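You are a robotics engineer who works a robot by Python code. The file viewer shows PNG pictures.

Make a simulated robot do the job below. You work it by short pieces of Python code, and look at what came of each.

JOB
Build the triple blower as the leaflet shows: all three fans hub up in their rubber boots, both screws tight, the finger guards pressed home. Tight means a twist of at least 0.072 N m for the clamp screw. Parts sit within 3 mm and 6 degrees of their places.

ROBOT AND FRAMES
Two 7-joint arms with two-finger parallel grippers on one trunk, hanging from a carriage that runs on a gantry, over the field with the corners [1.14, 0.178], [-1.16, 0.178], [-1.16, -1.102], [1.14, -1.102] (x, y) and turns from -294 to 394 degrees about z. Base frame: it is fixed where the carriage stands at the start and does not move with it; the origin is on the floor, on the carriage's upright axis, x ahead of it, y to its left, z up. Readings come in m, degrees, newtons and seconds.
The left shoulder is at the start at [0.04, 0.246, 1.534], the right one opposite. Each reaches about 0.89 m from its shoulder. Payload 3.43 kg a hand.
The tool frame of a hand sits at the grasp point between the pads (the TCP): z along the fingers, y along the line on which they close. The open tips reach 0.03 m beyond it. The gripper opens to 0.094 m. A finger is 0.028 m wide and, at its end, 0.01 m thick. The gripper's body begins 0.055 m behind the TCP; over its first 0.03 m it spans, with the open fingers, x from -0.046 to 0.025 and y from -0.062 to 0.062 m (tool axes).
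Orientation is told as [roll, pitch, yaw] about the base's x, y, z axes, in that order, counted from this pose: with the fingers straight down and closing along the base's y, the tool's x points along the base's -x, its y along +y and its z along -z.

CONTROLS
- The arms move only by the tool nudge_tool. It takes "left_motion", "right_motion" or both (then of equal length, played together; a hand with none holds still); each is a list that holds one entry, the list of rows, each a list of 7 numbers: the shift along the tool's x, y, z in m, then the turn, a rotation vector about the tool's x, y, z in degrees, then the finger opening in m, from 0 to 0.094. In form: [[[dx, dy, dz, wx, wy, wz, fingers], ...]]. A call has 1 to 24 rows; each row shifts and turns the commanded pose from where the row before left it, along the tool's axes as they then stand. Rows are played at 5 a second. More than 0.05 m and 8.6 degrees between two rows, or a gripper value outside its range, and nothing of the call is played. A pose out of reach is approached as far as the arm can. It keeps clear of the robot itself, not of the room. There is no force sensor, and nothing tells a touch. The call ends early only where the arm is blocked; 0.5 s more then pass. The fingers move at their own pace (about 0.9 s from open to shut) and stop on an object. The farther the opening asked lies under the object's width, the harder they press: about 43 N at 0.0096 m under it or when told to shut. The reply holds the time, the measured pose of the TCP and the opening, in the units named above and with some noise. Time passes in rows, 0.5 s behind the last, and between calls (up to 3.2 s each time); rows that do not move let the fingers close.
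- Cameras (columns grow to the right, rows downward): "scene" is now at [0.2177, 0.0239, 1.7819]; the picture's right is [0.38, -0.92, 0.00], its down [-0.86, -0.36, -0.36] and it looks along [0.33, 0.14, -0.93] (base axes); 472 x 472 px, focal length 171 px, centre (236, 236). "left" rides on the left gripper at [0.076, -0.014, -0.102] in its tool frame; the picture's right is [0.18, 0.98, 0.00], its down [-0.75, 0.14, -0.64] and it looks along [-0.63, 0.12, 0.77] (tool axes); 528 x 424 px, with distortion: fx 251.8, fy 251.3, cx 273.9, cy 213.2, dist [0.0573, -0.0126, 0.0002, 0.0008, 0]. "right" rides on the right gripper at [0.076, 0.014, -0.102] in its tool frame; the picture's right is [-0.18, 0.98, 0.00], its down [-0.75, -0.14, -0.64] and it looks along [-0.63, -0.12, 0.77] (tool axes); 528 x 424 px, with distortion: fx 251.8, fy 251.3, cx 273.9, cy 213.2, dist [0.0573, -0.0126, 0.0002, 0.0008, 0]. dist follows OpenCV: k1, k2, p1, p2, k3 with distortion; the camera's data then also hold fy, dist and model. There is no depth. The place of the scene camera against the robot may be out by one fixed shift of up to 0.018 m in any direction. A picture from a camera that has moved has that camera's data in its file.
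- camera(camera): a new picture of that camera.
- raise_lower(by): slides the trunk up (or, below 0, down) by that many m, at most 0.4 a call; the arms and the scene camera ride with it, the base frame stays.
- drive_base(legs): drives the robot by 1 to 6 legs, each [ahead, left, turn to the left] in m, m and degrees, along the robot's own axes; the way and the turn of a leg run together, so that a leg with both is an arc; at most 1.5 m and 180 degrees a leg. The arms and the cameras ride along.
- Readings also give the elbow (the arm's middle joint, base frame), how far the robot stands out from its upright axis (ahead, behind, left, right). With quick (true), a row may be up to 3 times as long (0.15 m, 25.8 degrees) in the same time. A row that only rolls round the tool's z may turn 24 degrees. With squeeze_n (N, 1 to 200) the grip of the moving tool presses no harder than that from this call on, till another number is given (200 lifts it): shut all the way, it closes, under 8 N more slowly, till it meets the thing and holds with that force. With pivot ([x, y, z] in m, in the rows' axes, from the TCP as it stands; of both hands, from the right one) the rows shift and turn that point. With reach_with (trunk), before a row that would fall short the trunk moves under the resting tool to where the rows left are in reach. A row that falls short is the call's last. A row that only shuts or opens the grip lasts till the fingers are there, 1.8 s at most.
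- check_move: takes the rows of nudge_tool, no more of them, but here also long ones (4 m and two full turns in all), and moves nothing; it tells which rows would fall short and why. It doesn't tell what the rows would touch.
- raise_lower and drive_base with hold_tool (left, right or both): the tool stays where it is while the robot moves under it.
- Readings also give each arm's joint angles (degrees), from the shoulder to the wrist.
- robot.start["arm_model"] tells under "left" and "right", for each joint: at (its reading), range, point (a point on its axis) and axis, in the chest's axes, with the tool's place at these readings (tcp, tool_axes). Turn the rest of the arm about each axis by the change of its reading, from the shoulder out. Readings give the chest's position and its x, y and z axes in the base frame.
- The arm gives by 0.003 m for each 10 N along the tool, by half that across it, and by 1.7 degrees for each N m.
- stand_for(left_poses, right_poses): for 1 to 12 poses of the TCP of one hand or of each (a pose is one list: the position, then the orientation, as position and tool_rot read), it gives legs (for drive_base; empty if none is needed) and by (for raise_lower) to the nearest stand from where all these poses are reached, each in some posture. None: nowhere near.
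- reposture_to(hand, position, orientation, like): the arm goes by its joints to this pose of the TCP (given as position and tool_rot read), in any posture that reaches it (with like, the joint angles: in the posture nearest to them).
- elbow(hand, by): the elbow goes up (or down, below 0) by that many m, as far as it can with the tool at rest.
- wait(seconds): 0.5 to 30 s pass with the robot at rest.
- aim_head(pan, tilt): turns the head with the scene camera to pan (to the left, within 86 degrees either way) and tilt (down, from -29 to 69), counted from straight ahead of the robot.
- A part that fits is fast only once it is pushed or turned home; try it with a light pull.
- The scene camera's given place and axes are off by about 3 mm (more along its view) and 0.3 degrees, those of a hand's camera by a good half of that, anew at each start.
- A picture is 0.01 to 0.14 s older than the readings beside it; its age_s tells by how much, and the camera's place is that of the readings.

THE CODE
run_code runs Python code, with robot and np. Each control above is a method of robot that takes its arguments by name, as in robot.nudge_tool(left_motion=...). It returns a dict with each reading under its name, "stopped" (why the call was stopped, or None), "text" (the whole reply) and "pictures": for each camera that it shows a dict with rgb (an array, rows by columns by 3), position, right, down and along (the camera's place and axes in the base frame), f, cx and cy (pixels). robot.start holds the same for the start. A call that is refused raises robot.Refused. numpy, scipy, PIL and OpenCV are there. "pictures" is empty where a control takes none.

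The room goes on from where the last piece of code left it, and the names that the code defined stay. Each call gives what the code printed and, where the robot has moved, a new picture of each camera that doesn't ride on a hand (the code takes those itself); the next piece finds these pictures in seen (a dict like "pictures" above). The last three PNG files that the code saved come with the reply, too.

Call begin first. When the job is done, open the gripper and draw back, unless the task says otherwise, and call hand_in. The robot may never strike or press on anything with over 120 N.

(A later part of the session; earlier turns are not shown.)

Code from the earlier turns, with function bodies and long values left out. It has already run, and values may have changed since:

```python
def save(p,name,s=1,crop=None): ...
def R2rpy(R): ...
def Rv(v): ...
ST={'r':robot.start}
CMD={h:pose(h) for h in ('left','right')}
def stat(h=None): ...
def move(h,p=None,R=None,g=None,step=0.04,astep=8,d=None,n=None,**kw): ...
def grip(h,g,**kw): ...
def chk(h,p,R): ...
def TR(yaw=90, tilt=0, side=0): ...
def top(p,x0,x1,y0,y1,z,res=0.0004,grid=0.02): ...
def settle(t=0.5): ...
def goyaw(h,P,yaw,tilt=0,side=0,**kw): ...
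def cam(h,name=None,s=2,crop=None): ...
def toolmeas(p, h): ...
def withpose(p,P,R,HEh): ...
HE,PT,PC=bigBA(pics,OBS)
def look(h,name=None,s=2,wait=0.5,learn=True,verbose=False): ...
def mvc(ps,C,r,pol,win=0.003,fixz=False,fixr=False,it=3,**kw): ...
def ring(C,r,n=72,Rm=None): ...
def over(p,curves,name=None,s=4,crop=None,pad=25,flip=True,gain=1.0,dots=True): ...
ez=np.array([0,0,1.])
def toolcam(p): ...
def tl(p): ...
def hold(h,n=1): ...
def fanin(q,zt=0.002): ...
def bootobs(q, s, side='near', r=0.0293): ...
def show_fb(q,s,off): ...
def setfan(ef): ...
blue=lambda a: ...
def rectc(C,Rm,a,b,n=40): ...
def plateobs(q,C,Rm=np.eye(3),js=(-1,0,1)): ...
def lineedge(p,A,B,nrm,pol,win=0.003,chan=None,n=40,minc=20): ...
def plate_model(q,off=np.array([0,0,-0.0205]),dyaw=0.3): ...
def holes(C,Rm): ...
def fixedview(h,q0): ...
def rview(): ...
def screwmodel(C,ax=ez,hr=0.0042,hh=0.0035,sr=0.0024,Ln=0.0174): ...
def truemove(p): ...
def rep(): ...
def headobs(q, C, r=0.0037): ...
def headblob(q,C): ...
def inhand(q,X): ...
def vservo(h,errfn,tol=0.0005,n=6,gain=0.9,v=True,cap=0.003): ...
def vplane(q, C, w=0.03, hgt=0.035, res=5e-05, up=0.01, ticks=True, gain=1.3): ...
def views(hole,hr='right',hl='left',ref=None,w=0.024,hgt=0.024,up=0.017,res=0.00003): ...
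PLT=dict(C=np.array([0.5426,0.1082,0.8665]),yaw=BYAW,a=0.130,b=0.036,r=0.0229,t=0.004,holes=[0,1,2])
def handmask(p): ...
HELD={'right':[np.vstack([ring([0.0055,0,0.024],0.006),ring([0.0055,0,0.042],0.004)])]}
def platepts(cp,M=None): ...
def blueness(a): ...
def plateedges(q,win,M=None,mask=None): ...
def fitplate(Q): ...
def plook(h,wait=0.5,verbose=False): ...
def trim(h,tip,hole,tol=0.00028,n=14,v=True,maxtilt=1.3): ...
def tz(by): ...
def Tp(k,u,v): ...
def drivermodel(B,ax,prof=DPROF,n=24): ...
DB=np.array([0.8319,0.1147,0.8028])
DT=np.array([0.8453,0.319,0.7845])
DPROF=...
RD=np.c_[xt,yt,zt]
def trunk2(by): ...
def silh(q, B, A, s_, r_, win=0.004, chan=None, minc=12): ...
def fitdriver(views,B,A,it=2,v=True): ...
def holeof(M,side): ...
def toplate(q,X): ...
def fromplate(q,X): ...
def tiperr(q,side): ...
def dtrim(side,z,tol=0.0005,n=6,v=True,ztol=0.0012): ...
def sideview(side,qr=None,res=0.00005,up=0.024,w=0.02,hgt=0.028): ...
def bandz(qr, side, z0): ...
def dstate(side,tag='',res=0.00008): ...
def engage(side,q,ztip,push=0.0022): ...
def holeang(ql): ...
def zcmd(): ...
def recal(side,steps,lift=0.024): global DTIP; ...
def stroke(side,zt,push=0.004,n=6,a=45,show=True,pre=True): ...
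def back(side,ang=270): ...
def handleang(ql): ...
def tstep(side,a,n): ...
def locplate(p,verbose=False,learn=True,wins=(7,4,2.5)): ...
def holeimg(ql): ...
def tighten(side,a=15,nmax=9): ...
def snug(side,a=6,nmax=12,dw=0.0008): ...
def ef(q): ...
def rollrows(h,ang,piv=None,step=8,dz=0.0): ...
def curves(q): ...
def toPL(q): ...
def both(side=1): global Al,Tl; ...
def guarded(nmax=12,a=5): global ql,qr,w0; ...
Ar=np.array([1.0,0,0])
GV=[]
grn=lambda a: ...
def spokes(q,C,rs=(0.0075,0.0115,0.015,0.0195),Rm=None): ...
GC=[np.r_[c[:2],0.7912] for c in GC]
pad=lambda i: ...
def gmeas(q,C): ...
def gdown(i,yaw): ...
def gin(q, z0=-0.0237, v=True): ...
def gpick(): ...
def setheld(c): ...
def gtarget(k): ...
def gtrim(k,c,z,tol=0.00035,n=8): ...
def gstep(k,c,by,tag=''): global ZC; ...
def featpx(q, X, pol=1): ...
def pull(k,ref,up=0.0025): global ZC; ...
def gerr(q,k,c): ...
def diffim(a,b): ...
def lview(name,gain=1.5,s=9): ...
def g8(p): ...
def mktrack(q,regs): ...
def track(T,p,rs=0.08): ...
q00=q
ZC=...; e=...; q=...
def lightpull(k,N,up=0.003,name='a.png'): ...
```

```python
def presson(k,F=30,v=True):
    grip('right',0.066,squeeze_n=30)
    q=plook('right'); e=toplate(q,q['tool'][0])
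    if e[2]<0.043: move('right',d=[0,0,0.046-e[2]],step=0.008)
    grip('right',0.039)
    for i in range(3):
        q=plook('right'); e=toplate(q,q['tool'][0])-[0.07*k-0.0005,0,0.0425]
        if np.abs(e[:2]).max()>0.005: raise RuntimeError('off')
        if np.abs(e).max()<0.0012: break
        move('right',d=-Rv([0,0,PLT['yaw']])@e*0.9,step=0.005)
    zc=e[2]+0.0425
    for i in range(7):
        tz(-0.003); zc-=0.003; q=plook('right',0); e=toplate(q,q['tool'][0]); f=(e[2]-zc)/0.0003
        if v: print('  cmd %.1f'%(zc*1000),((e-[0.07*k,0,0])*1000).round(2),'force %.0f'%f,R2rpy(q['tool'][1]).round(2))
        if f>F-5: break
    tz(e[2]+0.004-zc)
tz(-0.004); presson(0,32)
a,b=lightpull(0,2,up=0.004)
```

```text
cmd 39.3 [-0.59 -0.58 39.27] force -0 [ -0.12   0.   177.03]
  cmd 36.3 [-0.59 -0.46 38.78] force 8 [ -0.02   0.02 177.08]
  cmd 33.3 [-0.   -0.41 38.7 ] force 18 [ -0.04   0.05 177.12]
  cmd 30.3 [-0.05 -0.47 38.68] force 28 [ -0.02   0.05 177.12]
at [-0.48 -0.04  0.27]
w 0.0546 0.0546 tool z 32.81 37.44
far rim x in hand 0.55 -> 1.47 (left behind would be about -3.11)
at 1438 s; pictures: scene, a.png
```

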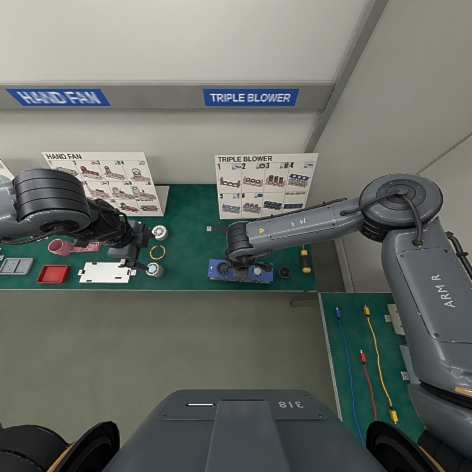

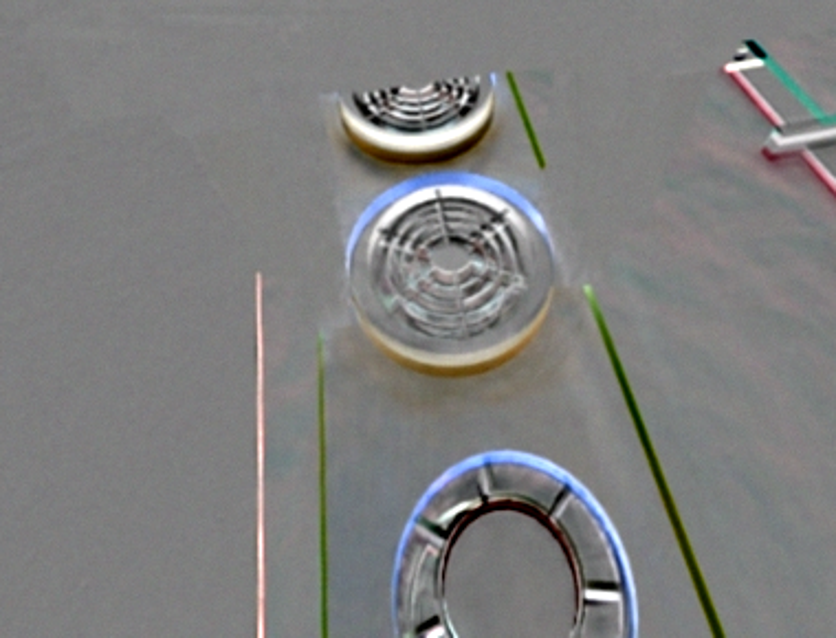

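```python
grip('right',0.075,squeeze_n=32)
move('right',d=[0,0,0.045],step=0.015)
goyaw('right',np.r_[GC[0][:2],0.945],180)
goyaw('right',np.r_[GC[0][:2],0.875],180)
q=look('right',verbose=True); print(gmeas(q,GC[0])); stat('right')
q=gdown(0,180)
```

```text
loc ['h1'] [-0.49 -0.06  0.26  0.01  0.01  0.02]
(array([0.7414, 0.1166, 0.7912]), (array([0.741 , 0.1167, 0.7912]), np.float64(0.02192), 0.08, 60), (array([0.7414, 0.1166, 0.7912]), np.float64(0.00593), 0.13, 60))
right [0.74, 0.119, 0.8741] [-0.1, -0.2, -180.0] w 0.0748 q [89.7, 38.9, -125.9, 114.8, -56.5, -14.5, 72.0] err mm [-0.7  1.4 -0.7]
at 835 [  0.22  -1.26 -44.42] (np.float64(0.02196), 0.08, 60) (np.float64(0.00589), 0.08, 58) []
need [-0.6   0.11 -0.07] (np.float64(0.02205), 0.07, 58) (np.float64(0.00593), 0.08, 59) []
at 1446 s; pictures: scene, a.png
```

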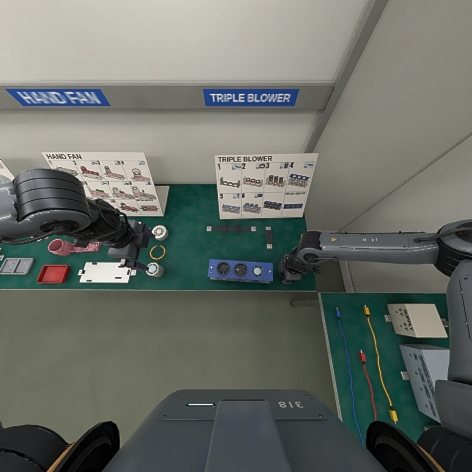

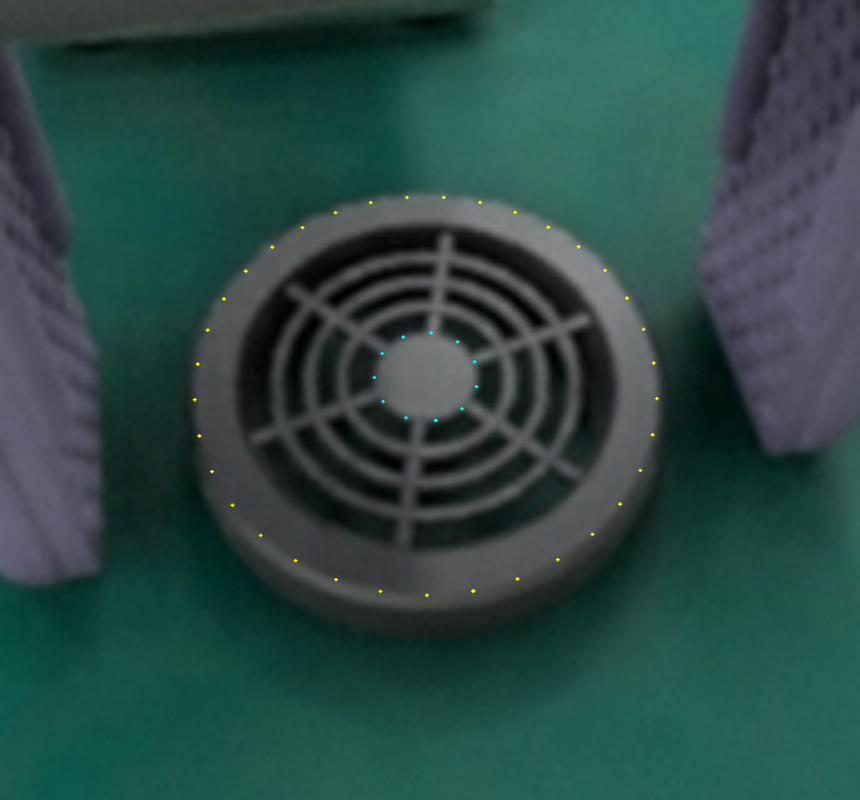

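```python
tz(0.001)
grip('right',0,squeeze_n=32); hold('right',2)
q=look('right',learn=False); z0=0.7912-q['tool'][0][2]; gc,ga=gin(q,z0)
def farrim(q,z0): return mvc([tl(q)],np.array([0,0,z0+0.0008]),0.0219,+1,win=0.002,fixz=True,side='far',half=70,mask=False)[0]
f0=farrim(q,z0); gc[:2]=(gc[:2]+f0[:2])/2
move('right',d=[0,0,0.03],step=0.01)
q=look('right',learn=False); f1=farrim(q,z0); print('moved in hand',(f1-f0)*1000,gc)
if np.abs(f1-f0).max()>0.0006: raise RuntimeError('look first')
setheld(gc)
move('right',d=[0,0,0.095])
goyaw('right',gtarget(1)+ez*0.066,180+PLT['yaw']-ga)
q=plook('right',verbose=True); q=plook('right',verbose=True)
print((gerr(q,1,gc)*1000).round(2))
over(q,[rectc(q['M']['C'],Rv([0,0,q['M']['yaw']]),0.13,0.036),ring(fromplate(q,[0.07,0,0]),0.0229,36)],'a.png',s=3,crop=(130,0,440,290))
```

```text
in hand hub [  0.84   0.06 -24.57] (np.float64(0.00592), 0.08, 59) rim near [  1.     0.01 -23.77] (np.float64(0.02199), 0.15, 47) far [  0.74   0.07 -23.77] (np.float64(0.02197), 0.05, 60) spokes -17.8 w 0.0527
moved in hand [-0.0096 -0.0237  0.    ] [ 0.0008  0.0001 -0.0246]
locplate right [-0.04 -0.04 -0.68  0.    0.   -0.    0.34  0.35  0.11] [16 36  0] res 0.1
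locplate right [-0.02 -0.02 -0.57  0.   -0.   -0.    0.22  0.18  0.09] [16 36  0] res 0.1
[-0.48 -0.71 29.76]
at 1455 s; pictures: scene, a.png
```

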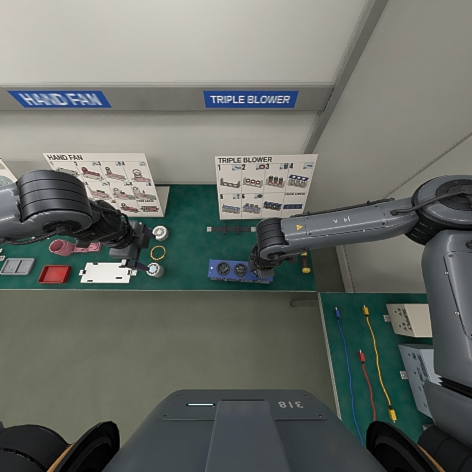

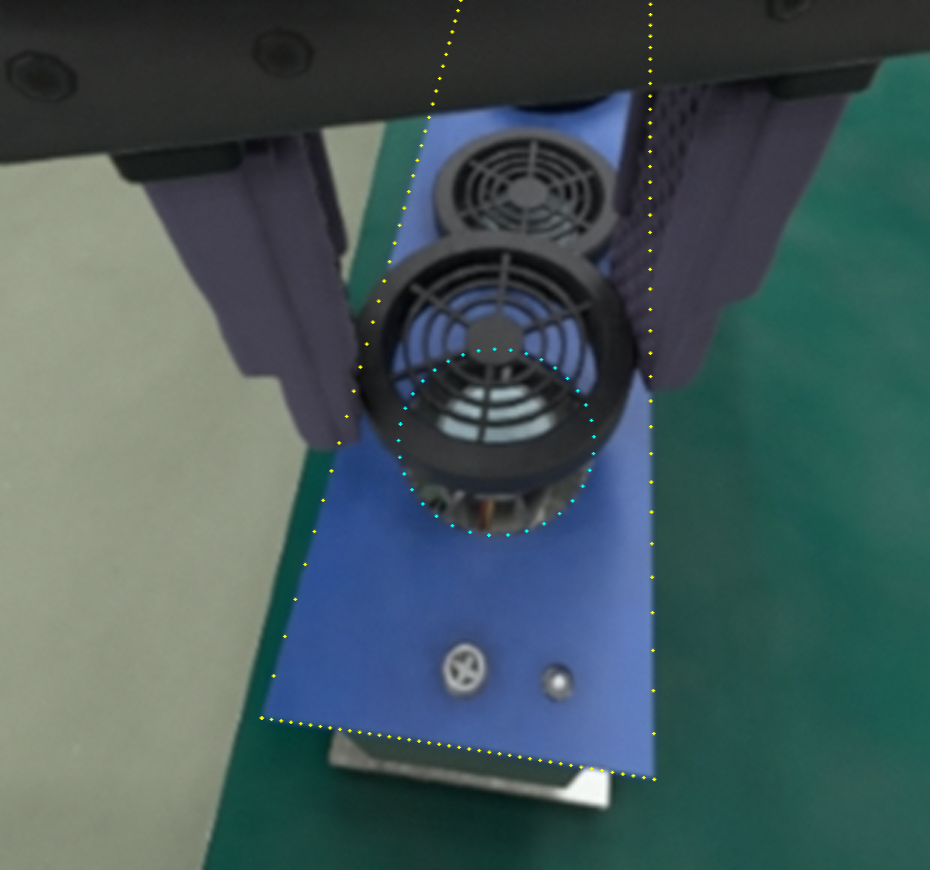

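```python
q=gtrim(1,gc,0.003,tol=0.0005,n=8)
ZC=gerr(q,1,gc)[2]
for i in range(7):
    q,e=gstep(1,gc,-0.002)
    if e[2]-ZC>(0.0018 if e[2]>-0.002 else 0.004): break
over(q,[ring(fromplate(q,[0.07,0,0]),0.0275,36)],'b.png',s=3,crop=(160,0,420,290))
```

```text
off [-0.49 -0.78 26.67] ['plate52'] 0.11 [   0.12    0.2  -165.44]
  off [1.2  0.02 1.59] ['plate29'] 0.19 [   0.12    0.19 -165.51]
  off [ 0.12  0.05 -0.3 ] ['plate28'] 0.18 [   0.15    0.2  -165.5 ]
 cmd 0.7 is [-1.06  0.15  0.6 ] hub in hand [0.27 0.  ] rpy [   0.09    0.19 -165.46] plate [543.7 111.4] -3.47 w 0.0527
 cmd -1.3 is [-1.23  0.13 -1.4 ] hub in hand [ 0.31 -0.02] rpy [   0.1     0.17 -165.51] plate [543.7 111.7] -3.57 w 0.0527
 cmd -3.3 is [-0.26  0.15 -3.42] hub in hand [ 0.22 -0.03] rpy [   0.09    0.21 -165.48] plate [543.8 111.9] -3.42 w 0.0527
 cmd -5.3 is [-0.17 -0.1  -4.26] hub in hand [0.32 0.04] rpy [   0.05    0.15 -165.58] plate [543.7 111.6] -3.55 w 0.0527
 cmd -7.3 is [-0.13 -0.07 -4.27] hub in hand [0.24 0.06] rpy [   0.05    0.14 -165.63] plate [543.7 111.7] -3.57 w 0.0527
 cmd -9.3 is [-0.12 -0.06 -4.42] hub in hand [0.29 0.01] rpy [   0.21    0.15 -165.68] plate [543.7 111.5] -3.48 w 0.0527
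at 1465 s; pictures: scene, b.png
```

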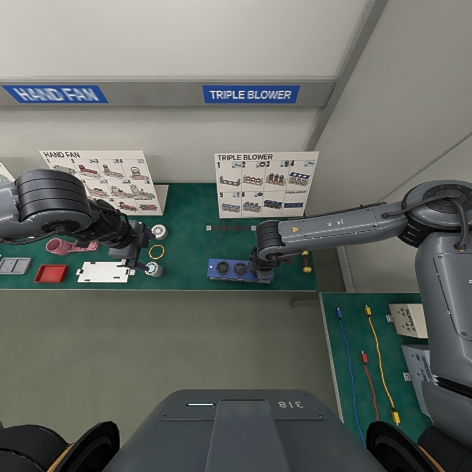

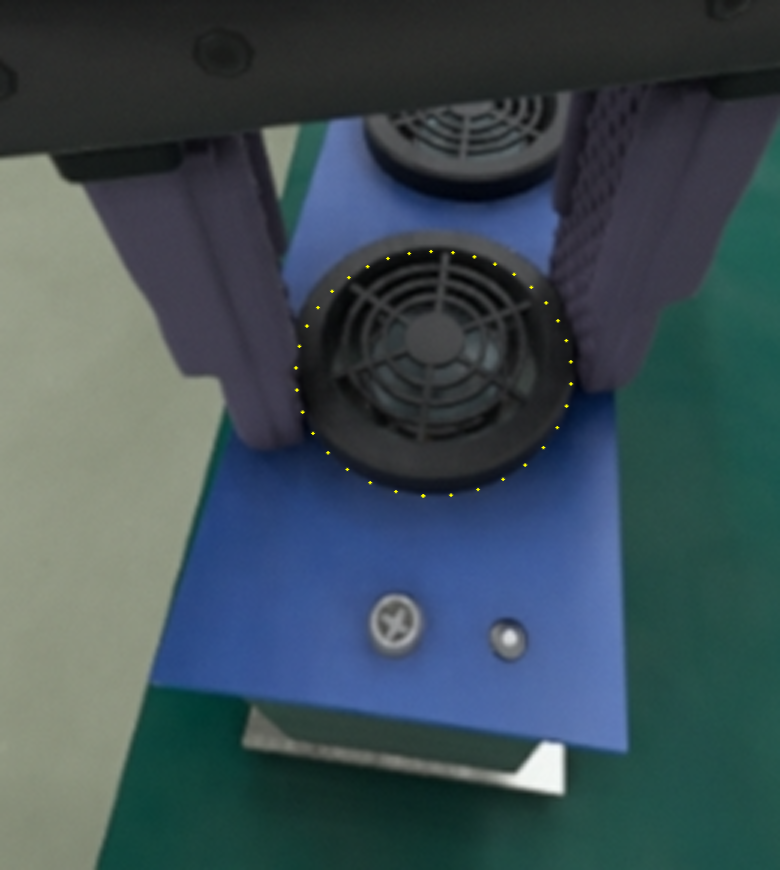

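```python
tz(0.004)
grip('right',0.066); HELD['right']=[]; PLT['holes']=[]
move('right',d=[0,0,0.018],step=0.008)
move('right',R=TR(180+PLT['yaw']))
presson(1,32)
a,b=lightpull(1,2,up=0.004)
```

```text
cmd 40.4 [-0.44  0.52 40.34] force -0 [  0.15   0.2  176.63]
  cmd 37.4 [-0.22  0.7  38.75] force 5 [  0.08   0.11 176.58]
  cmd 34.4 [-0.23  0.72 38.68] force 14 [  0.08   0.11 176.58]
  cmd 31.4 [-0.24  0.71 38.72] force 25 [  0.09   0.11 176.58]
  cmd 28.4 [-0.24  0.73 38.67] force 34 [  0.12   0.11 176.67]
at [ 0.86 -0.94 -0.4 ]
w 0.0547 0.0547 tool z 33.23 35.9
far rim x in hand 0.02 -> -2.05 (left behind would be about -3.11)
at 1490 s; pictures: scene, a.png
```

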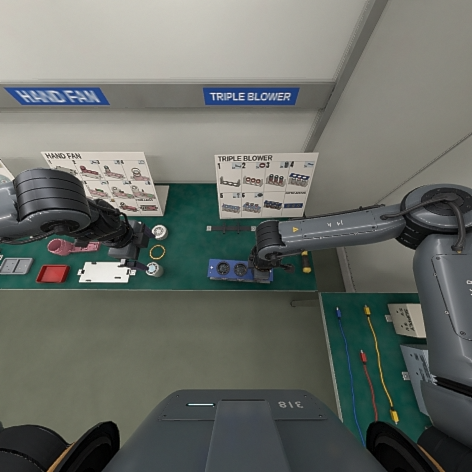

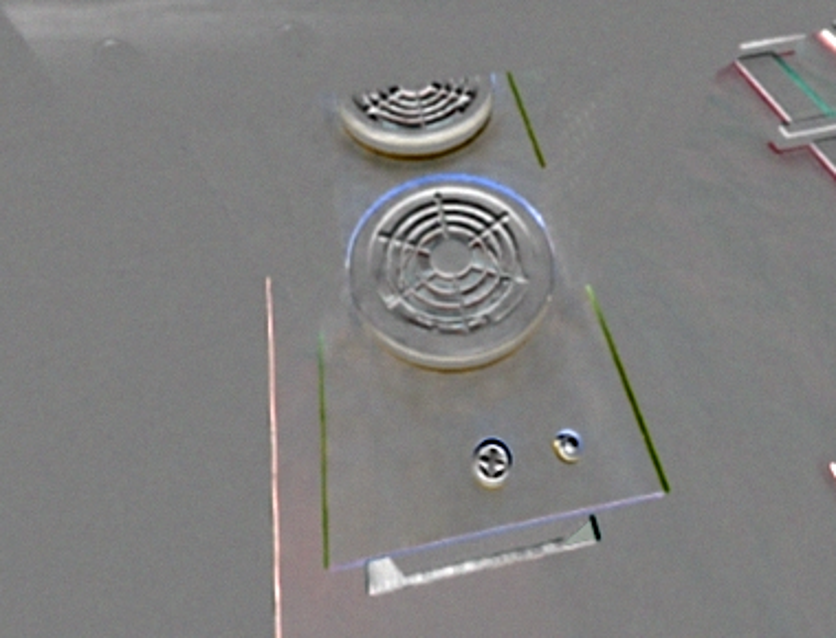

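```python
def overguard(k):
    grip('right',0.066,squeeze_n=30)
    P=CMD['right'][0]; move('right',[P[0],P[1],PLT['C'][2]+0.058],step=0.01)
    goyaw('right',gtarget(k)+ez*0.058,180+PLT['yaw'])
    q=plook('right'); e=toplate(q,q['tool'][0])-[0.07*k,0,0.048]; print('over',k,(e*1000).round(1),q['feat'])
    if np.abs(e[:2]).max()>0.005: raise RuntimeError('off')
    move('right',d=-Rv([0,0,PLT['yaw']])@e,step=0.006)
overguard(-1); presson(-1,32)
a,b=lightpull(-1,2,up=0.004)
```

```text
over -1 [ 0.8  1.1 10.8] ['plate81']
  cmd 39.8 [-0.8  -0.58 39.61] force -1 [  0.04   0.2  176.59]
  cmd 36.8 [-0.45 -0.49 38.84] force 7 [  0.08   0.06 176.59]
  cmd 33.8 [-0.46 -0.43 38.85] force 17 [  0.09   0.06 176.59]
  cmd 30.8 [-0.46 -0.37 38.86] force 27 [  0.09   0.06 176.6 ]
  cmd 27.8 [-0.36 -0.5  38.85] force 37 [  0.09   0.07 176.6 ]
at [-0.8  -0.78  0.52]
w 0.0549 0.0549 tool z 31.91 34.85
far rim x in hand 0.07 -> -2.12 (left behind would be about -3.11)
at 1516 s; pictures: scene, a.png
```

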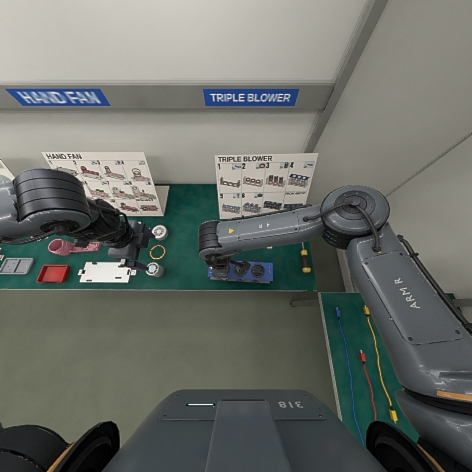

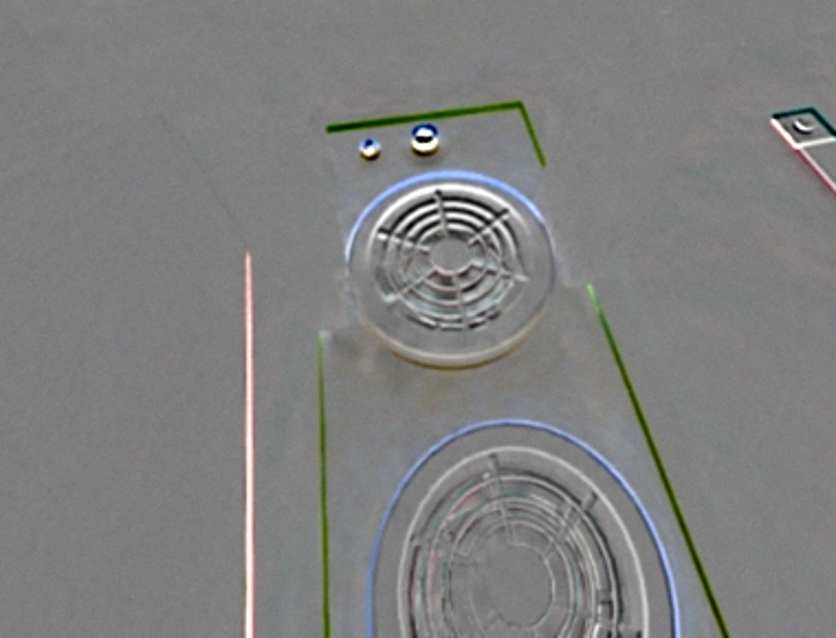

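```python
presson(-1,24)
for k in (0,1): overguard(k); presson(k,24)
grip('right',0.094); move('right',d=[0,0,0.07],step=0.02)
FV=[]
for P,y,t in (([0.56,0.11,1.0],176.5,0),([0.50,0.112,0.98],176.5,0),([0.543,0.13,0.98],266.5,0),([0.543,0.19,0.93],266.5,20)):
    goyaw('right',P,y,t); q=plook('right',verbose=True); FV.append(q)
save(np.rot90(FV[2]['rgb'][:280],2),'a.png',2.4); save(np.rot90(FV[3]['rgb'][:280],2),'b.png',2.4); stat('right')
```

```text
cmd 39.9 [-0.36  0.17 39.97] force 0 [  0.21   0.14 176.6 ]
  cmd 36.9 [ 0.6   0.39 38.92] force 7 [  0.09   0.08 176.61]
  cmd 33.9 [ 0.57  0.42 38.89] force 17 [  0.1    0.08 176.61]
  cmd 30.9 [ 0.51  0.43 38.79] force 26 [  0.1    0.09 176.62]
over 0 [ 0.6  2.3 12.3] ['plate63']
  cmd 39.8 [-1.06 -0.31 39.77] force -0 [  0.19   0.12 176.6 ]
  cmd 36.8 [-0.24 -0.26 38.84] force 7 [  0.11   0.1  176.63]
  cmd 33.8 [-0.23 -0.27 38.73] force 17 [  0.11   0.11 176.63]
  cmd 30.8 [-0.24 -0.26 38.77] force 27 [  0.11   0.11 176.68]
over 1 [ 0.3  1.4 11.2] ['plate53']
  cmd 40.5 [ 0.38 -0.17 40.52] force -0 [  0.17   0.15 176.63]
  cmd 37.5 [-0.6  -0.1  38.89] force 5 [  0.09   0.06 176.58]
  cmd 34.5 [-0.61 -0.14 38.79] force 14 [  0.09   0.06 176.59]
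  cmd 31.5 [-0.61 -0.12 38.74] force 24 [  0.1    0.06 176.6 ]
locplate right [-0.09  0.03 -0.14  0.   -0.01 -0.    0.81 -0.24  0.06] [  0 110  30] res 0.09
locplate right [ 0.04  0.02 -0.97 -0.    0.    0.   -0.37 -0.16 -0.01] [ 0 81 30] res 0.08
locplate right [ 0.   -0.1   0.36 -0.01 -0.01 -0.   -0.04  0.87  0.11] [ 0 34 51] res 0.08
locplate right [ 0.02 -0.04 -0.72  0.01  0.01  0.   -0.19  0.36 -0.34] [ 0 22 18] res 0.13
right [0.5451, 0.1925, 0.9327] [0.1, -20.2, -93.6] w 0.0939 q [97.6, 0.1, -127.8, 78.5, -56.6, 34.5, -6.5] err mm [2.1 2.5 2.7]
at 1565 s; pictures: scene, a.png, b.png
```

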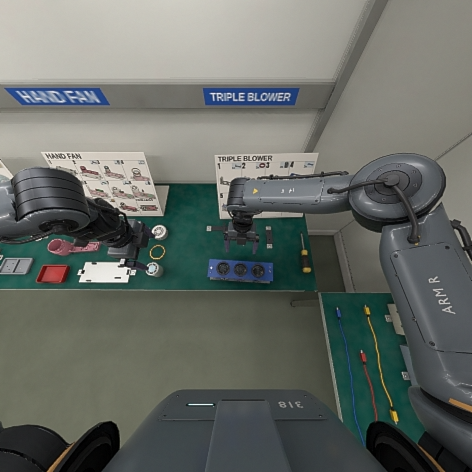

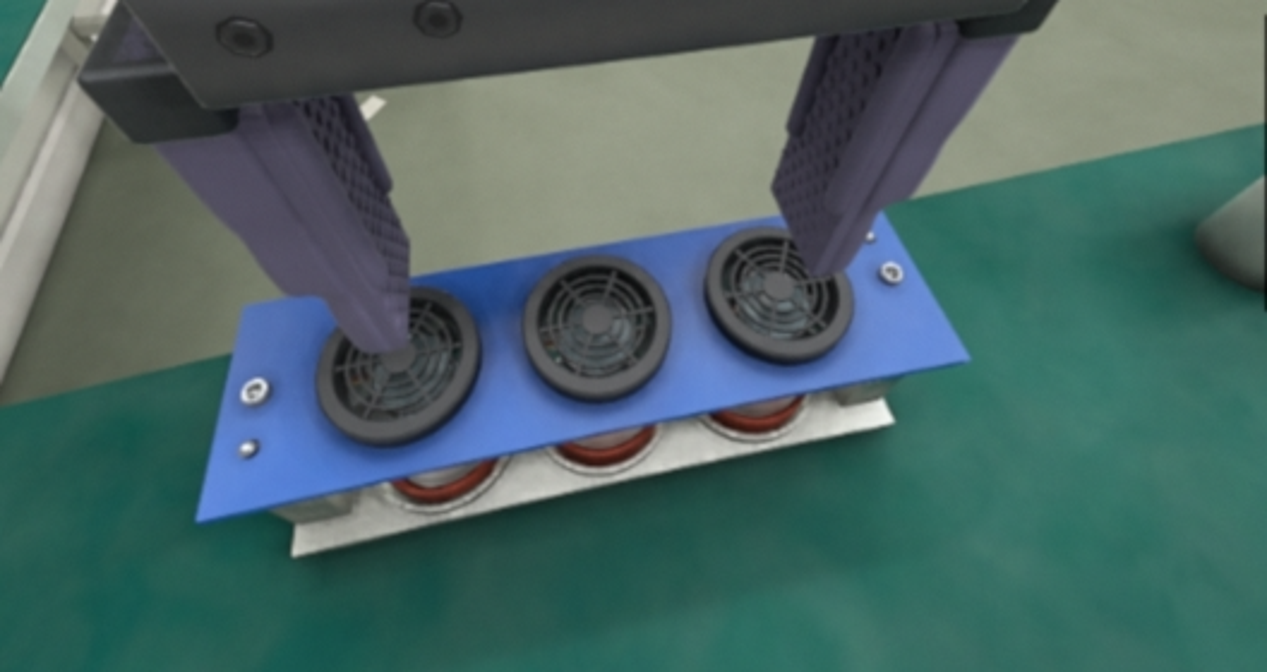

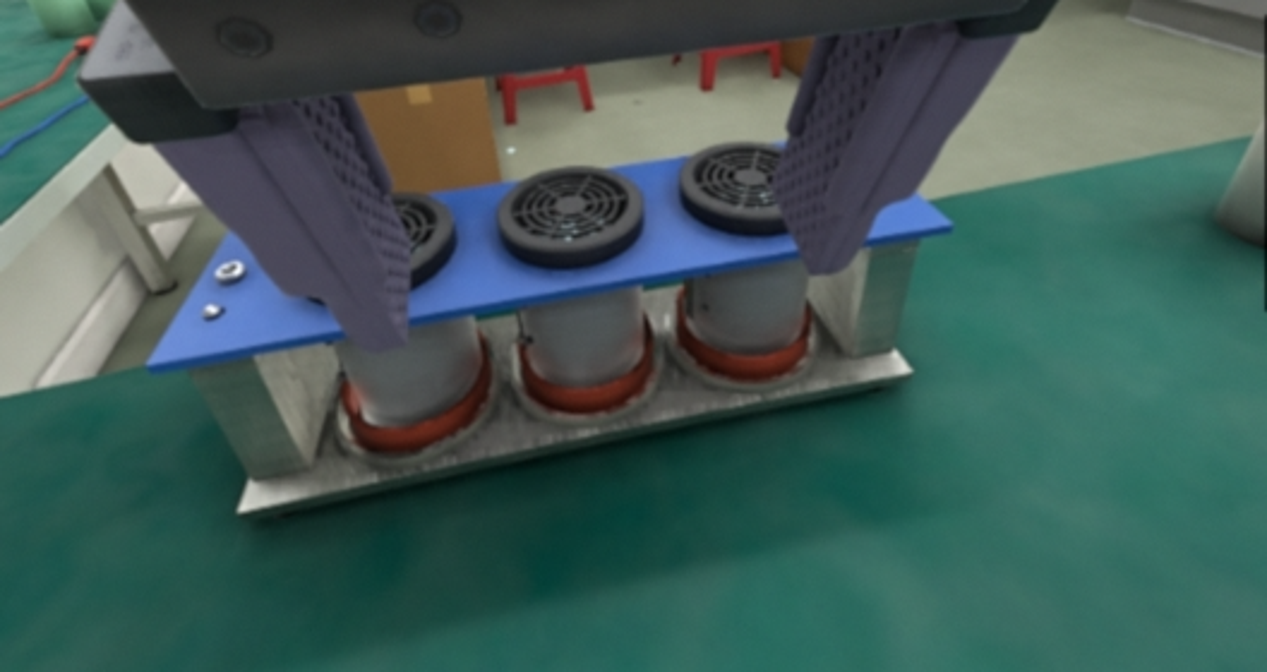

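```python
ps=[toPL(q) for q in FV]
vis={-1:[0,1,3],0:[0,1,2,3],1:[0,2]}
for k in (-1,0,1):
    u=[ps[i] for i in vis[k]]
    o=mvc(u,[0.07*k,0,0.008],0.0219,+1,win=0.002,side='far',half=80)
    blue=lambda a:a[...,2]-0.5*(a[...,0]+a[...,1])
    o2=mvc(u,[0.07*k,0,0.0072],0.0275,+1,win=0.002,side='far',half=90,chan=blue,fixr=True)
    print(k,'inner',((o[0]-[0.07*k,0,0])*1000).round(2),o[1:],'outer',((o2[0]-[0.07*k,0,0])*1000).round(2),'spokes',[spokes(p,np.r_[o[0][:2],0.0072]) for p in u])
im=top(ps[0],-0.14,0.14,-0.045,0.045,0.0072,res=0.00025,grid=0); save(np.clip(im*1.4,0,255).astype(np.uint8),'a.png',1.2)
goyaw('right',[0.60,0.17,1.0],200,0); goyaw('right',[0.68,0.20,1.0],140,10)
r=chk('right',[0.75,0.25,0.96],TR(100,40))
```

```text
-1 inner [ 0.18 -0.01  9.  ] (np.float64(0.02166), 0.15, 154) outer [0.15 0.01 7.4 ] spokes [0.3, 0.6, -2.1]
0 inner [-0.07 -0.09  8.31] (np.float64(0.02208), 0.14, 240) outer [-0.03 -0.09  7.72] spokes [-0.5, 17.5, 0.5, 1.7]
1 inner [-0.63 -0.08 10.35] (np.float64(0.02167), 0.09, 82) outer [-0.44 -0.12  8.11] spokes [11.8, -28.1]
every row is in reach
at 1569 s; pictures: scene, a.png
```

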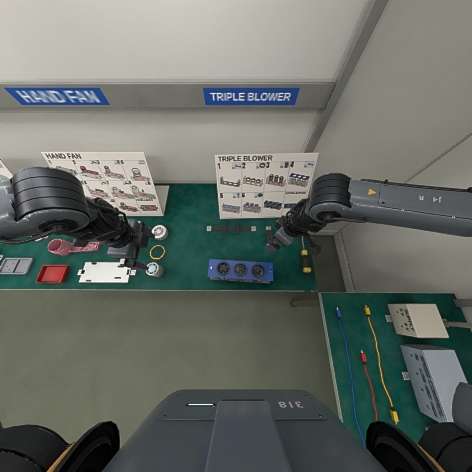

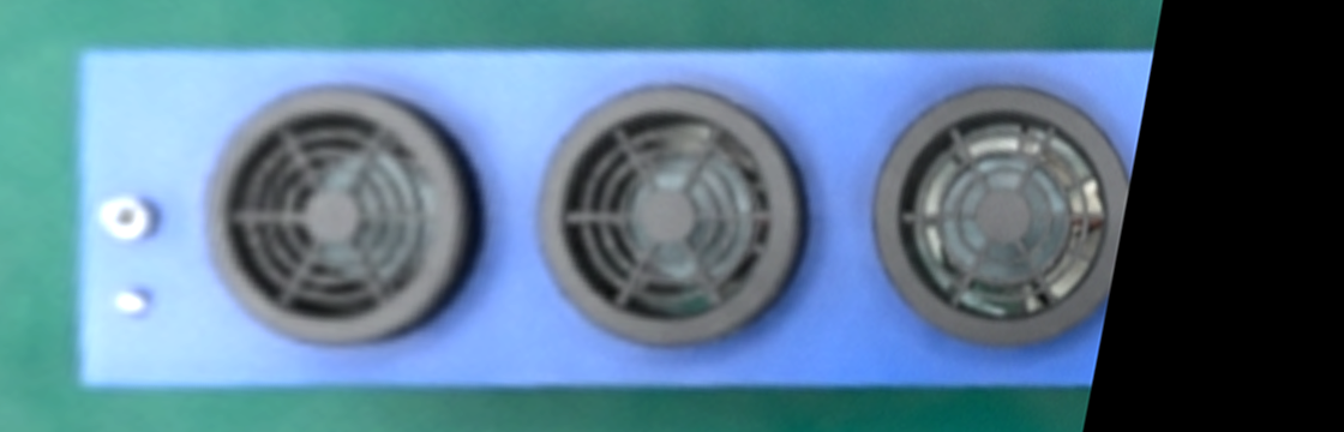

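```python
goyaw('right',[0.78,0.20,0.97],200,0,g=0.056); 
DV2=[]
for P in ([0.80,0.13,0.93],[0.86,0.15,0.93]):
    goyaw('right',P,266.25,0,g=0.094); q=look('right',verbose=True); DV2.append(q)
sts=[(0.03,0.016),(0.045,0.016),(0.094,0.013),(0.12,0.003),(0.14,0.003),(0.16,0.003),(0.18,0.003)]
A0=(DT-DB)/np.linalg.norm(DT-DB)
B2,A2=fitdriver([(q,sts) for q in DV2+[GV[0],GV[2]]],DB.copy(),A0.copy())
print(B2-DB,A2-A0)
save(np.hstack([over(q,drivermodel(B2,A2),None,s=3,crop=(130,0,420,280)) for q in DV2]),'a.png',0.9)
```

```text
driver fit n 23 res 0.2 [0.8358 0.1148 0.8073] [ 0.0506  0.9906 -0.1274] tip [0.8462 0.3185 0.7811]
[0.0039 0.0001 0.0045] [-0.0146 -0.0033 -0.0384]
at 1575 s; pictures: scene, a.png
```

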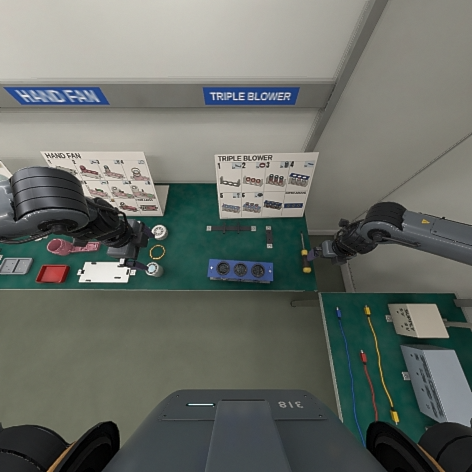

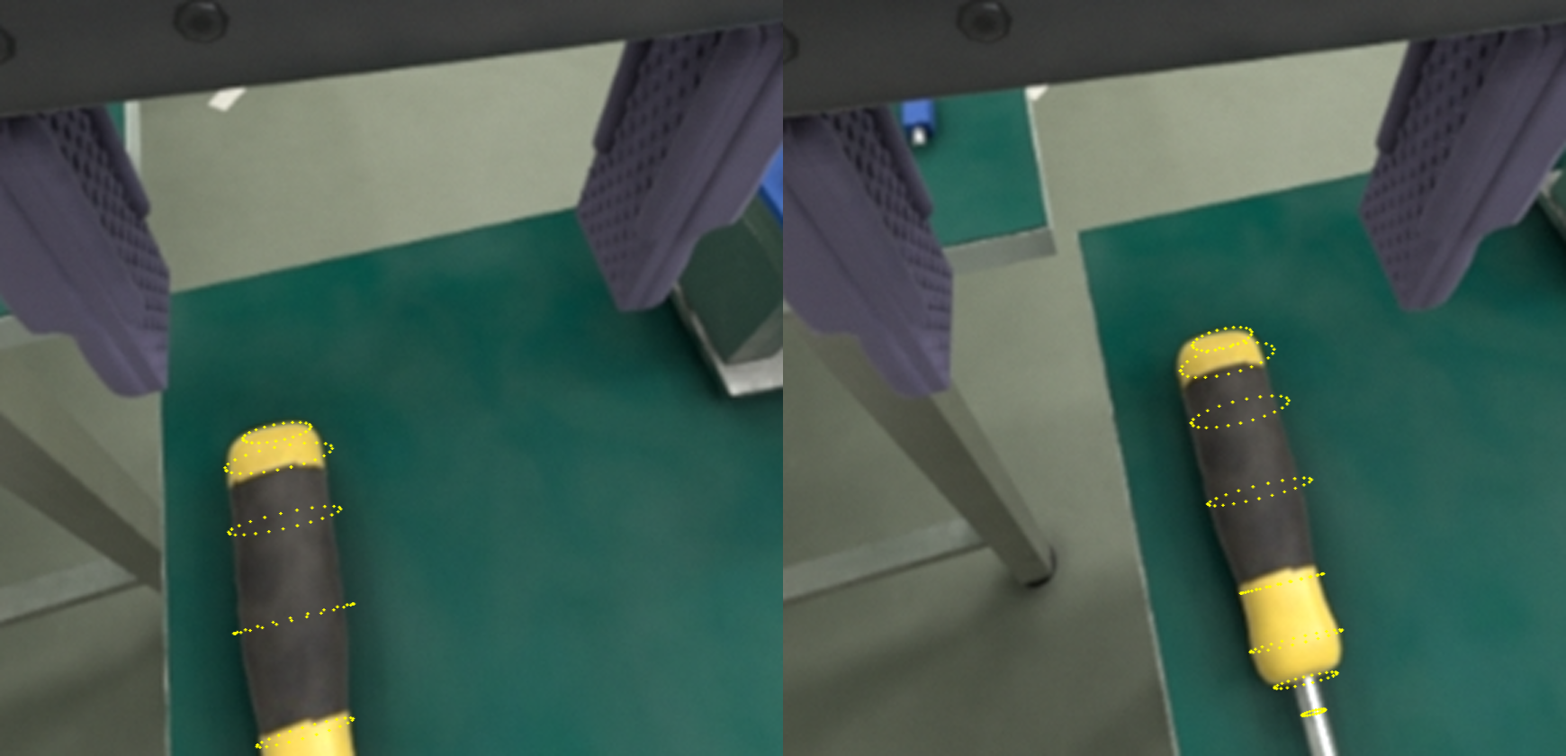

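```python
A3=A2.copy(); A3[2]=-0.108; A3/=np.linalg.norm(A3); Cc=B2+A2*0.092
yy=np.cross(-ez,A3); yy/=np.linalg.norm(yy); RD3=np.c_[A3,yy,np.cross(A3,yy)]; print(R2rpy(RD3),R2rpy(RD))
G3=Cc-RD3[:,2]*0.018; print(G3)
move('right',G3+ez*0.06,RD3,g=0.056); q=look('right',verbose=True)
move('right',G3+ez*0.001,RD3,step=0.012); q=look('right',learn=False); print((q['tool'][0]-G3)*1000)
over(q,drivermodel(B2,A2),'a.png',s=3,crop=(130,0,420,280))
if np.abs(q['tool'][0]-G3).max()>0.003: raise RuntimeError('off')
grip('right',0,squeeze_n=42); hold('right',2); print('w',ST['r']['right_grip_width'])
if not 0.021<ST['r']['right_grip_width']<0.028: raise RuntimeError('grip')
move('right',d=[0,0,0.02],step=0.008); settle(0.5)
qr=cam('right'); qt=toolcam(qr); print(qr['w'])
Br=np.array([-0.092,0,0.017]); over(qt,drivermodel(Br,Ar),'b.png',s=3,crop=(130,0,420,280))
```

```text
[  0.      -6.2143 -92.9245] [  0.      -5.1076 -93.7526]
[0.8405 0.2079 0.8135]
[-0.2358  1.2665  1.2346]
w 0.0234
0.0234
at 1582 s; pictures: scene, a.png, b.png
```

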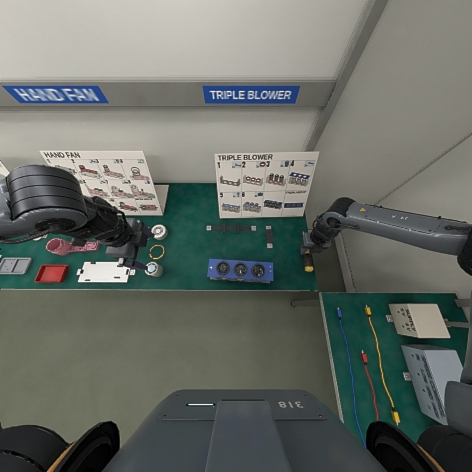

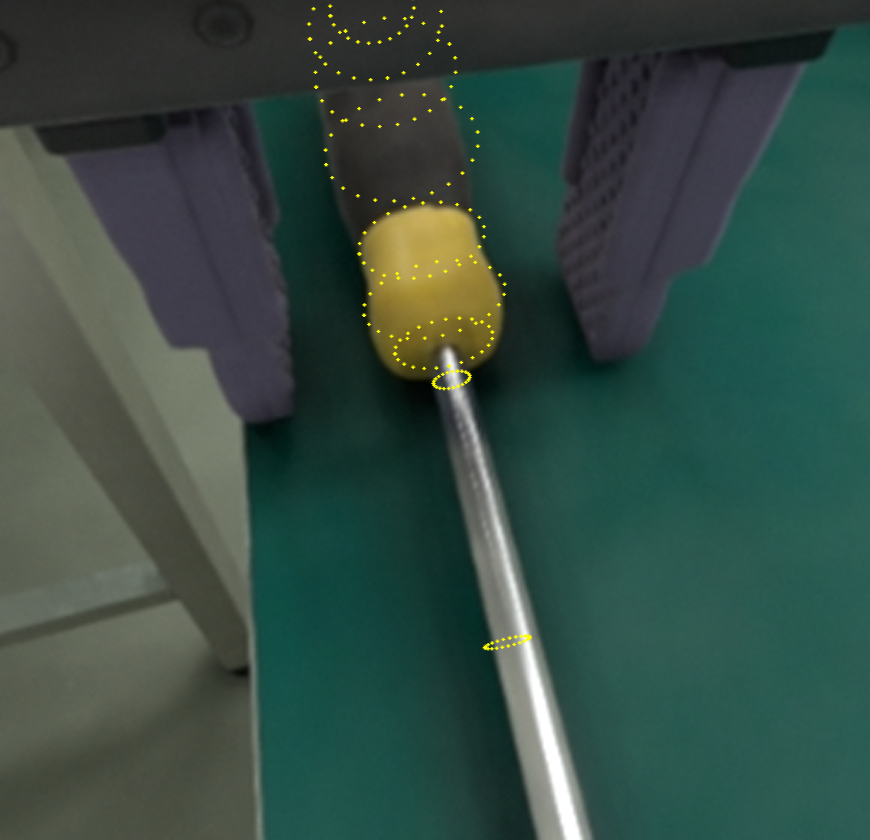

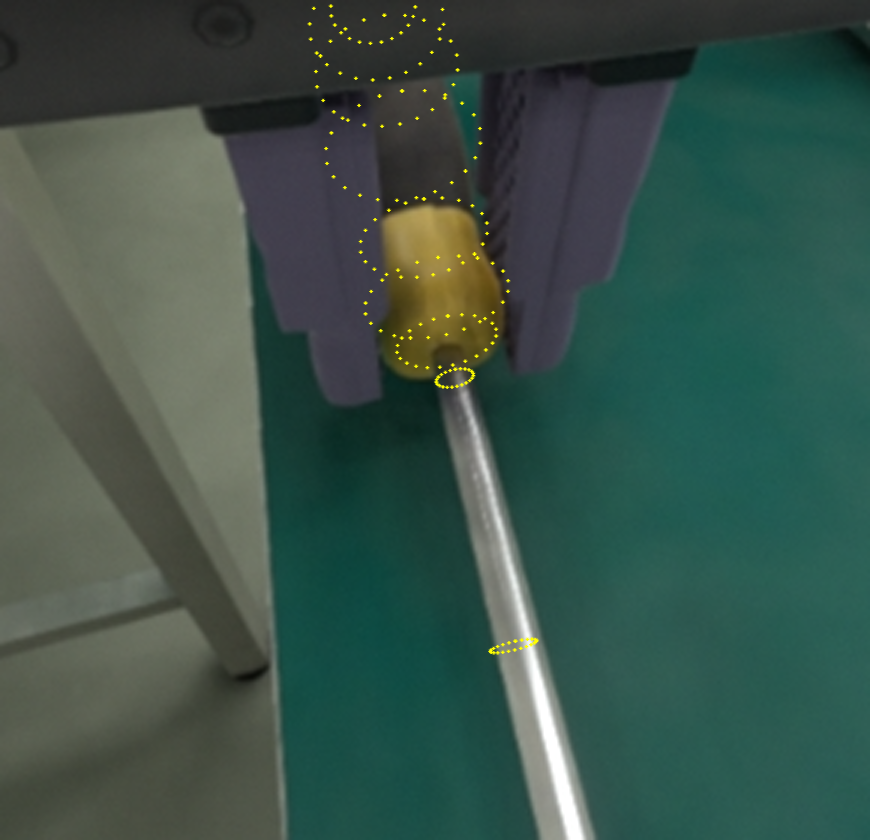

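```python
Br=np.array([-0.092,0,0.019]); HELD['right']=[drivermodel(Br,Ar,DPROF[:7])[0],drivermodel(Br,Ar,DPROF[7:])[0]]
move('right',d=[-0.02,-0.01,0.12]); move('right',[0.74,0.19,1.04],TR(180,0)); move('right',[0.64,0.20,1.03],TR(180,50)); move('right',[0.56,0.21,1.02],TR(180,90)); settle(0.5)
qr=cam('right'); Pr,Rr=toolmeas(qr,'right'); Bw=Pr+Rr@Br; Aw=Rr@Ar; print(Bw,Aw,qr['w'])
over(toolcam(qr),drivermodel(Br,Ar),'b.png',s=2,crop=(130,0,420,280))
move('left',[0.33,0.17,1.17],TR(0),g=0.062)
r=chk('left',[Bw[0],Bw[1],Bw[2]+0.06],TR(0))
move('left',[Bw[0],Bw[1],Bw[2]+0.06],TR(0)); settle(0.5); stat()
ql=cam('left'); Pl,Rl=toolmeas(ql,'left'); ql=withpose(ql,Pl,Rl,HE['left'])
over(ql,drivermodel(Bw,Aw),'a.png',s=4,pad=50)
```

```text
[0.5394 0.2098 1.1109] [-0.0013 -0.0035 -1.    ] 0.0233
every row is in reach
left [0.534, 0.2124, 1.1691] [-0.1, -0.3, -0.1] w 0.0619 q [124.2, 7.0, -112.0, 95.1, -69.3, 32.3, 86.9] err mm [-5.4  2.6 -1.8]
right [0.5582, 0.2098, 1.0198] [96.9, -89.8, 83.1] w 0.0233 q [60.9, 46.6, -99.2, 96.9, 8.5, 39.5, 59.9] err mm [-1.8 -0.2 -0.2]
at 1594 s; pictures: scene, b.png, a.png
```

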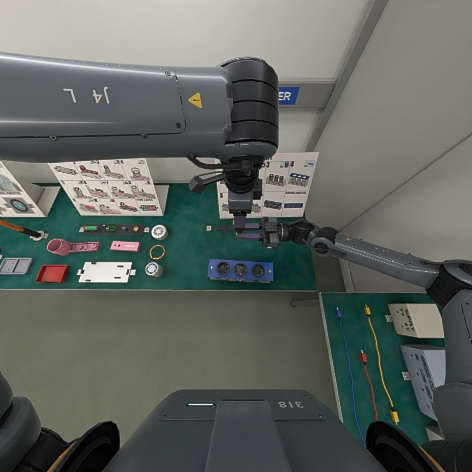

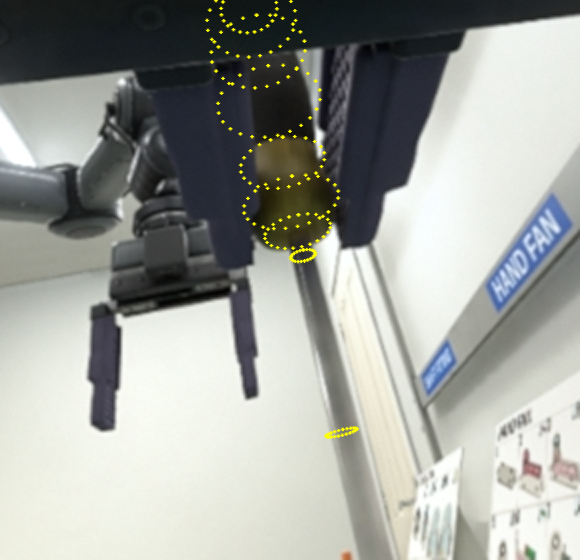

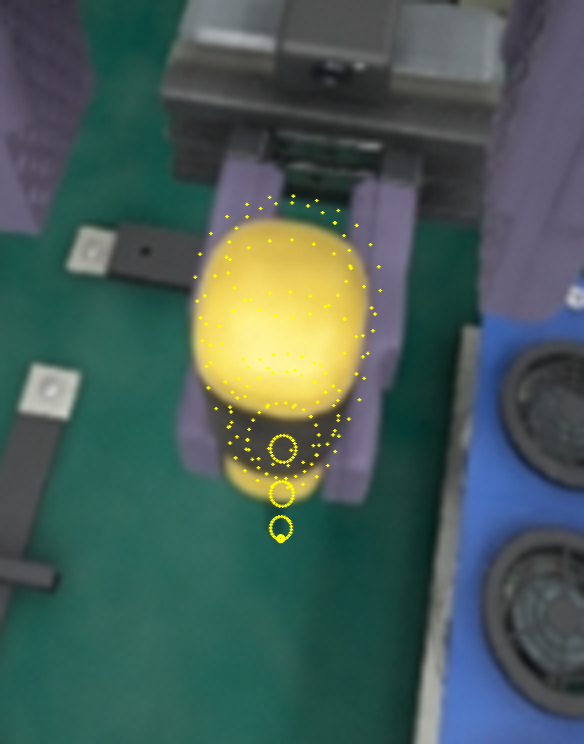

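```python
CMD['left']=(Pl.copy(),Rl.copy())
TL=np.array([0.5378,0.2105,1.0695])
move('left',TL+ez*0.08,TR(0),step=0.02); move('left',TL,TR(0),step=0.015); settle(0.5)
ql=cam('left'); Pl,Rl=toolmeas(ql,'left'); print((Pl-TL)*1000)
CMD['left']=(Pl.copy(),CMD['left'][1])
if np.abs(Pl-TL).max()>0.0012: move('left',TL); settle(0.5); ql=cam('left'); Pl,Rl=toolmeas(ql,'left'); print((Pl-TL)*1000)
ql=withpose(ql,Pl,Rl,HE['left']); qr=cam('right')
save(np.hstack([over(ql,drivermodel(np.r_[TL[:2],Bw[2]],Aw),None,s=3,crop=(140,50,400,290)),over(toolcam(qr),[],None,s=3,crop=(140,50,400,290))]),'a.png')
```

```text
[ 2.0298 -1.5167  0.0706]
[-0.0578  0.1513 -0.0182]
at 1598 s; pictures: scene, a.png
```

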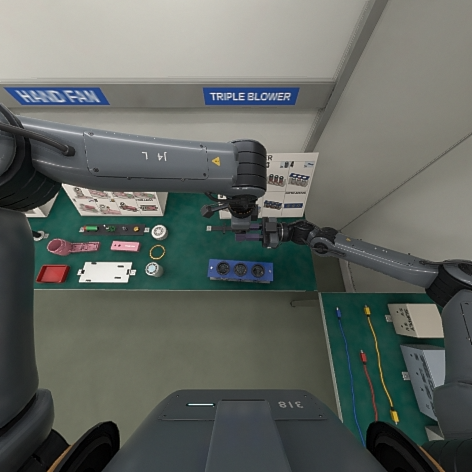

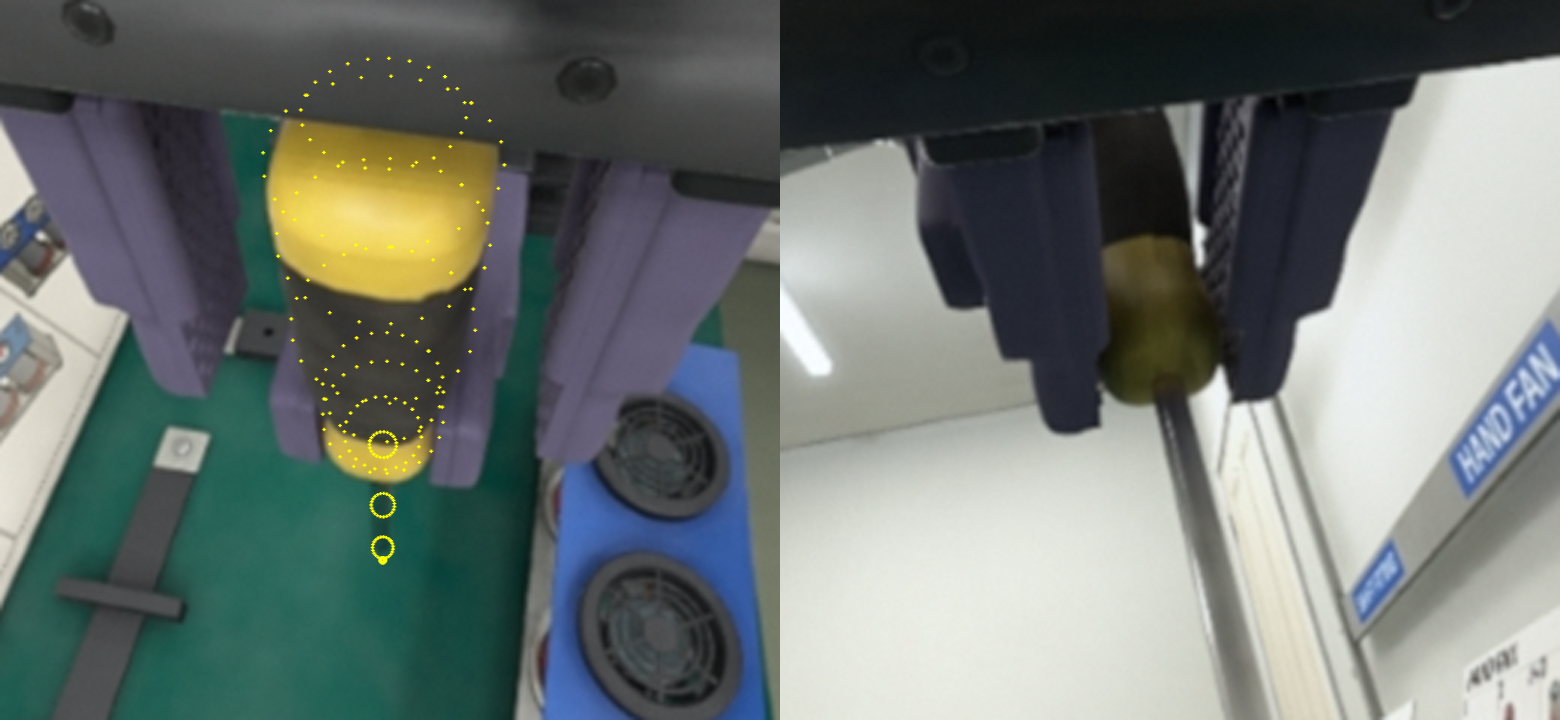

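```python
move('left',d=[0,0,0.003])
grip('left',0,squeeze_n=30); hold('left',2); wl=ST['r']['left_grip_width']; print('left w',wl)
if not 0.027<wl<0.036: raise RuntimeError('left grip')
grip('right',0.056); settle(0.5)
q0=cam('right')
move('left',R=TR(-82),astep=6); settle(0.5); stat()
qr=cam('right'); ql=cam('left')
save(np.hstack([over(toolcam(q),drivermodel(Br,Ar),None,s=3,crop=(140,20,400,290)) for q in (q0,qr)]),'a.png')
```

```text
left w 0.0312
left [0.5376, 0.2106, 1.0713] [-0.2, -0.2, -82.3] w 0.0312 q [123.2, 0.4, -127.7, 97.9, -49.2, 28.4, 13.8] err mm [-0.2  0.1 -1.2]
right [0.5583, 0.2118, 1.0191] [-71.8, -90.0, -108.3] w 0.0562 q [60.9, 46.6, -99.2, 97.1, 8.6, 39.0, 59.6] err mm [-1.7  1.8 -0.9]
at 1607 s; pictures: scene, a.png
```

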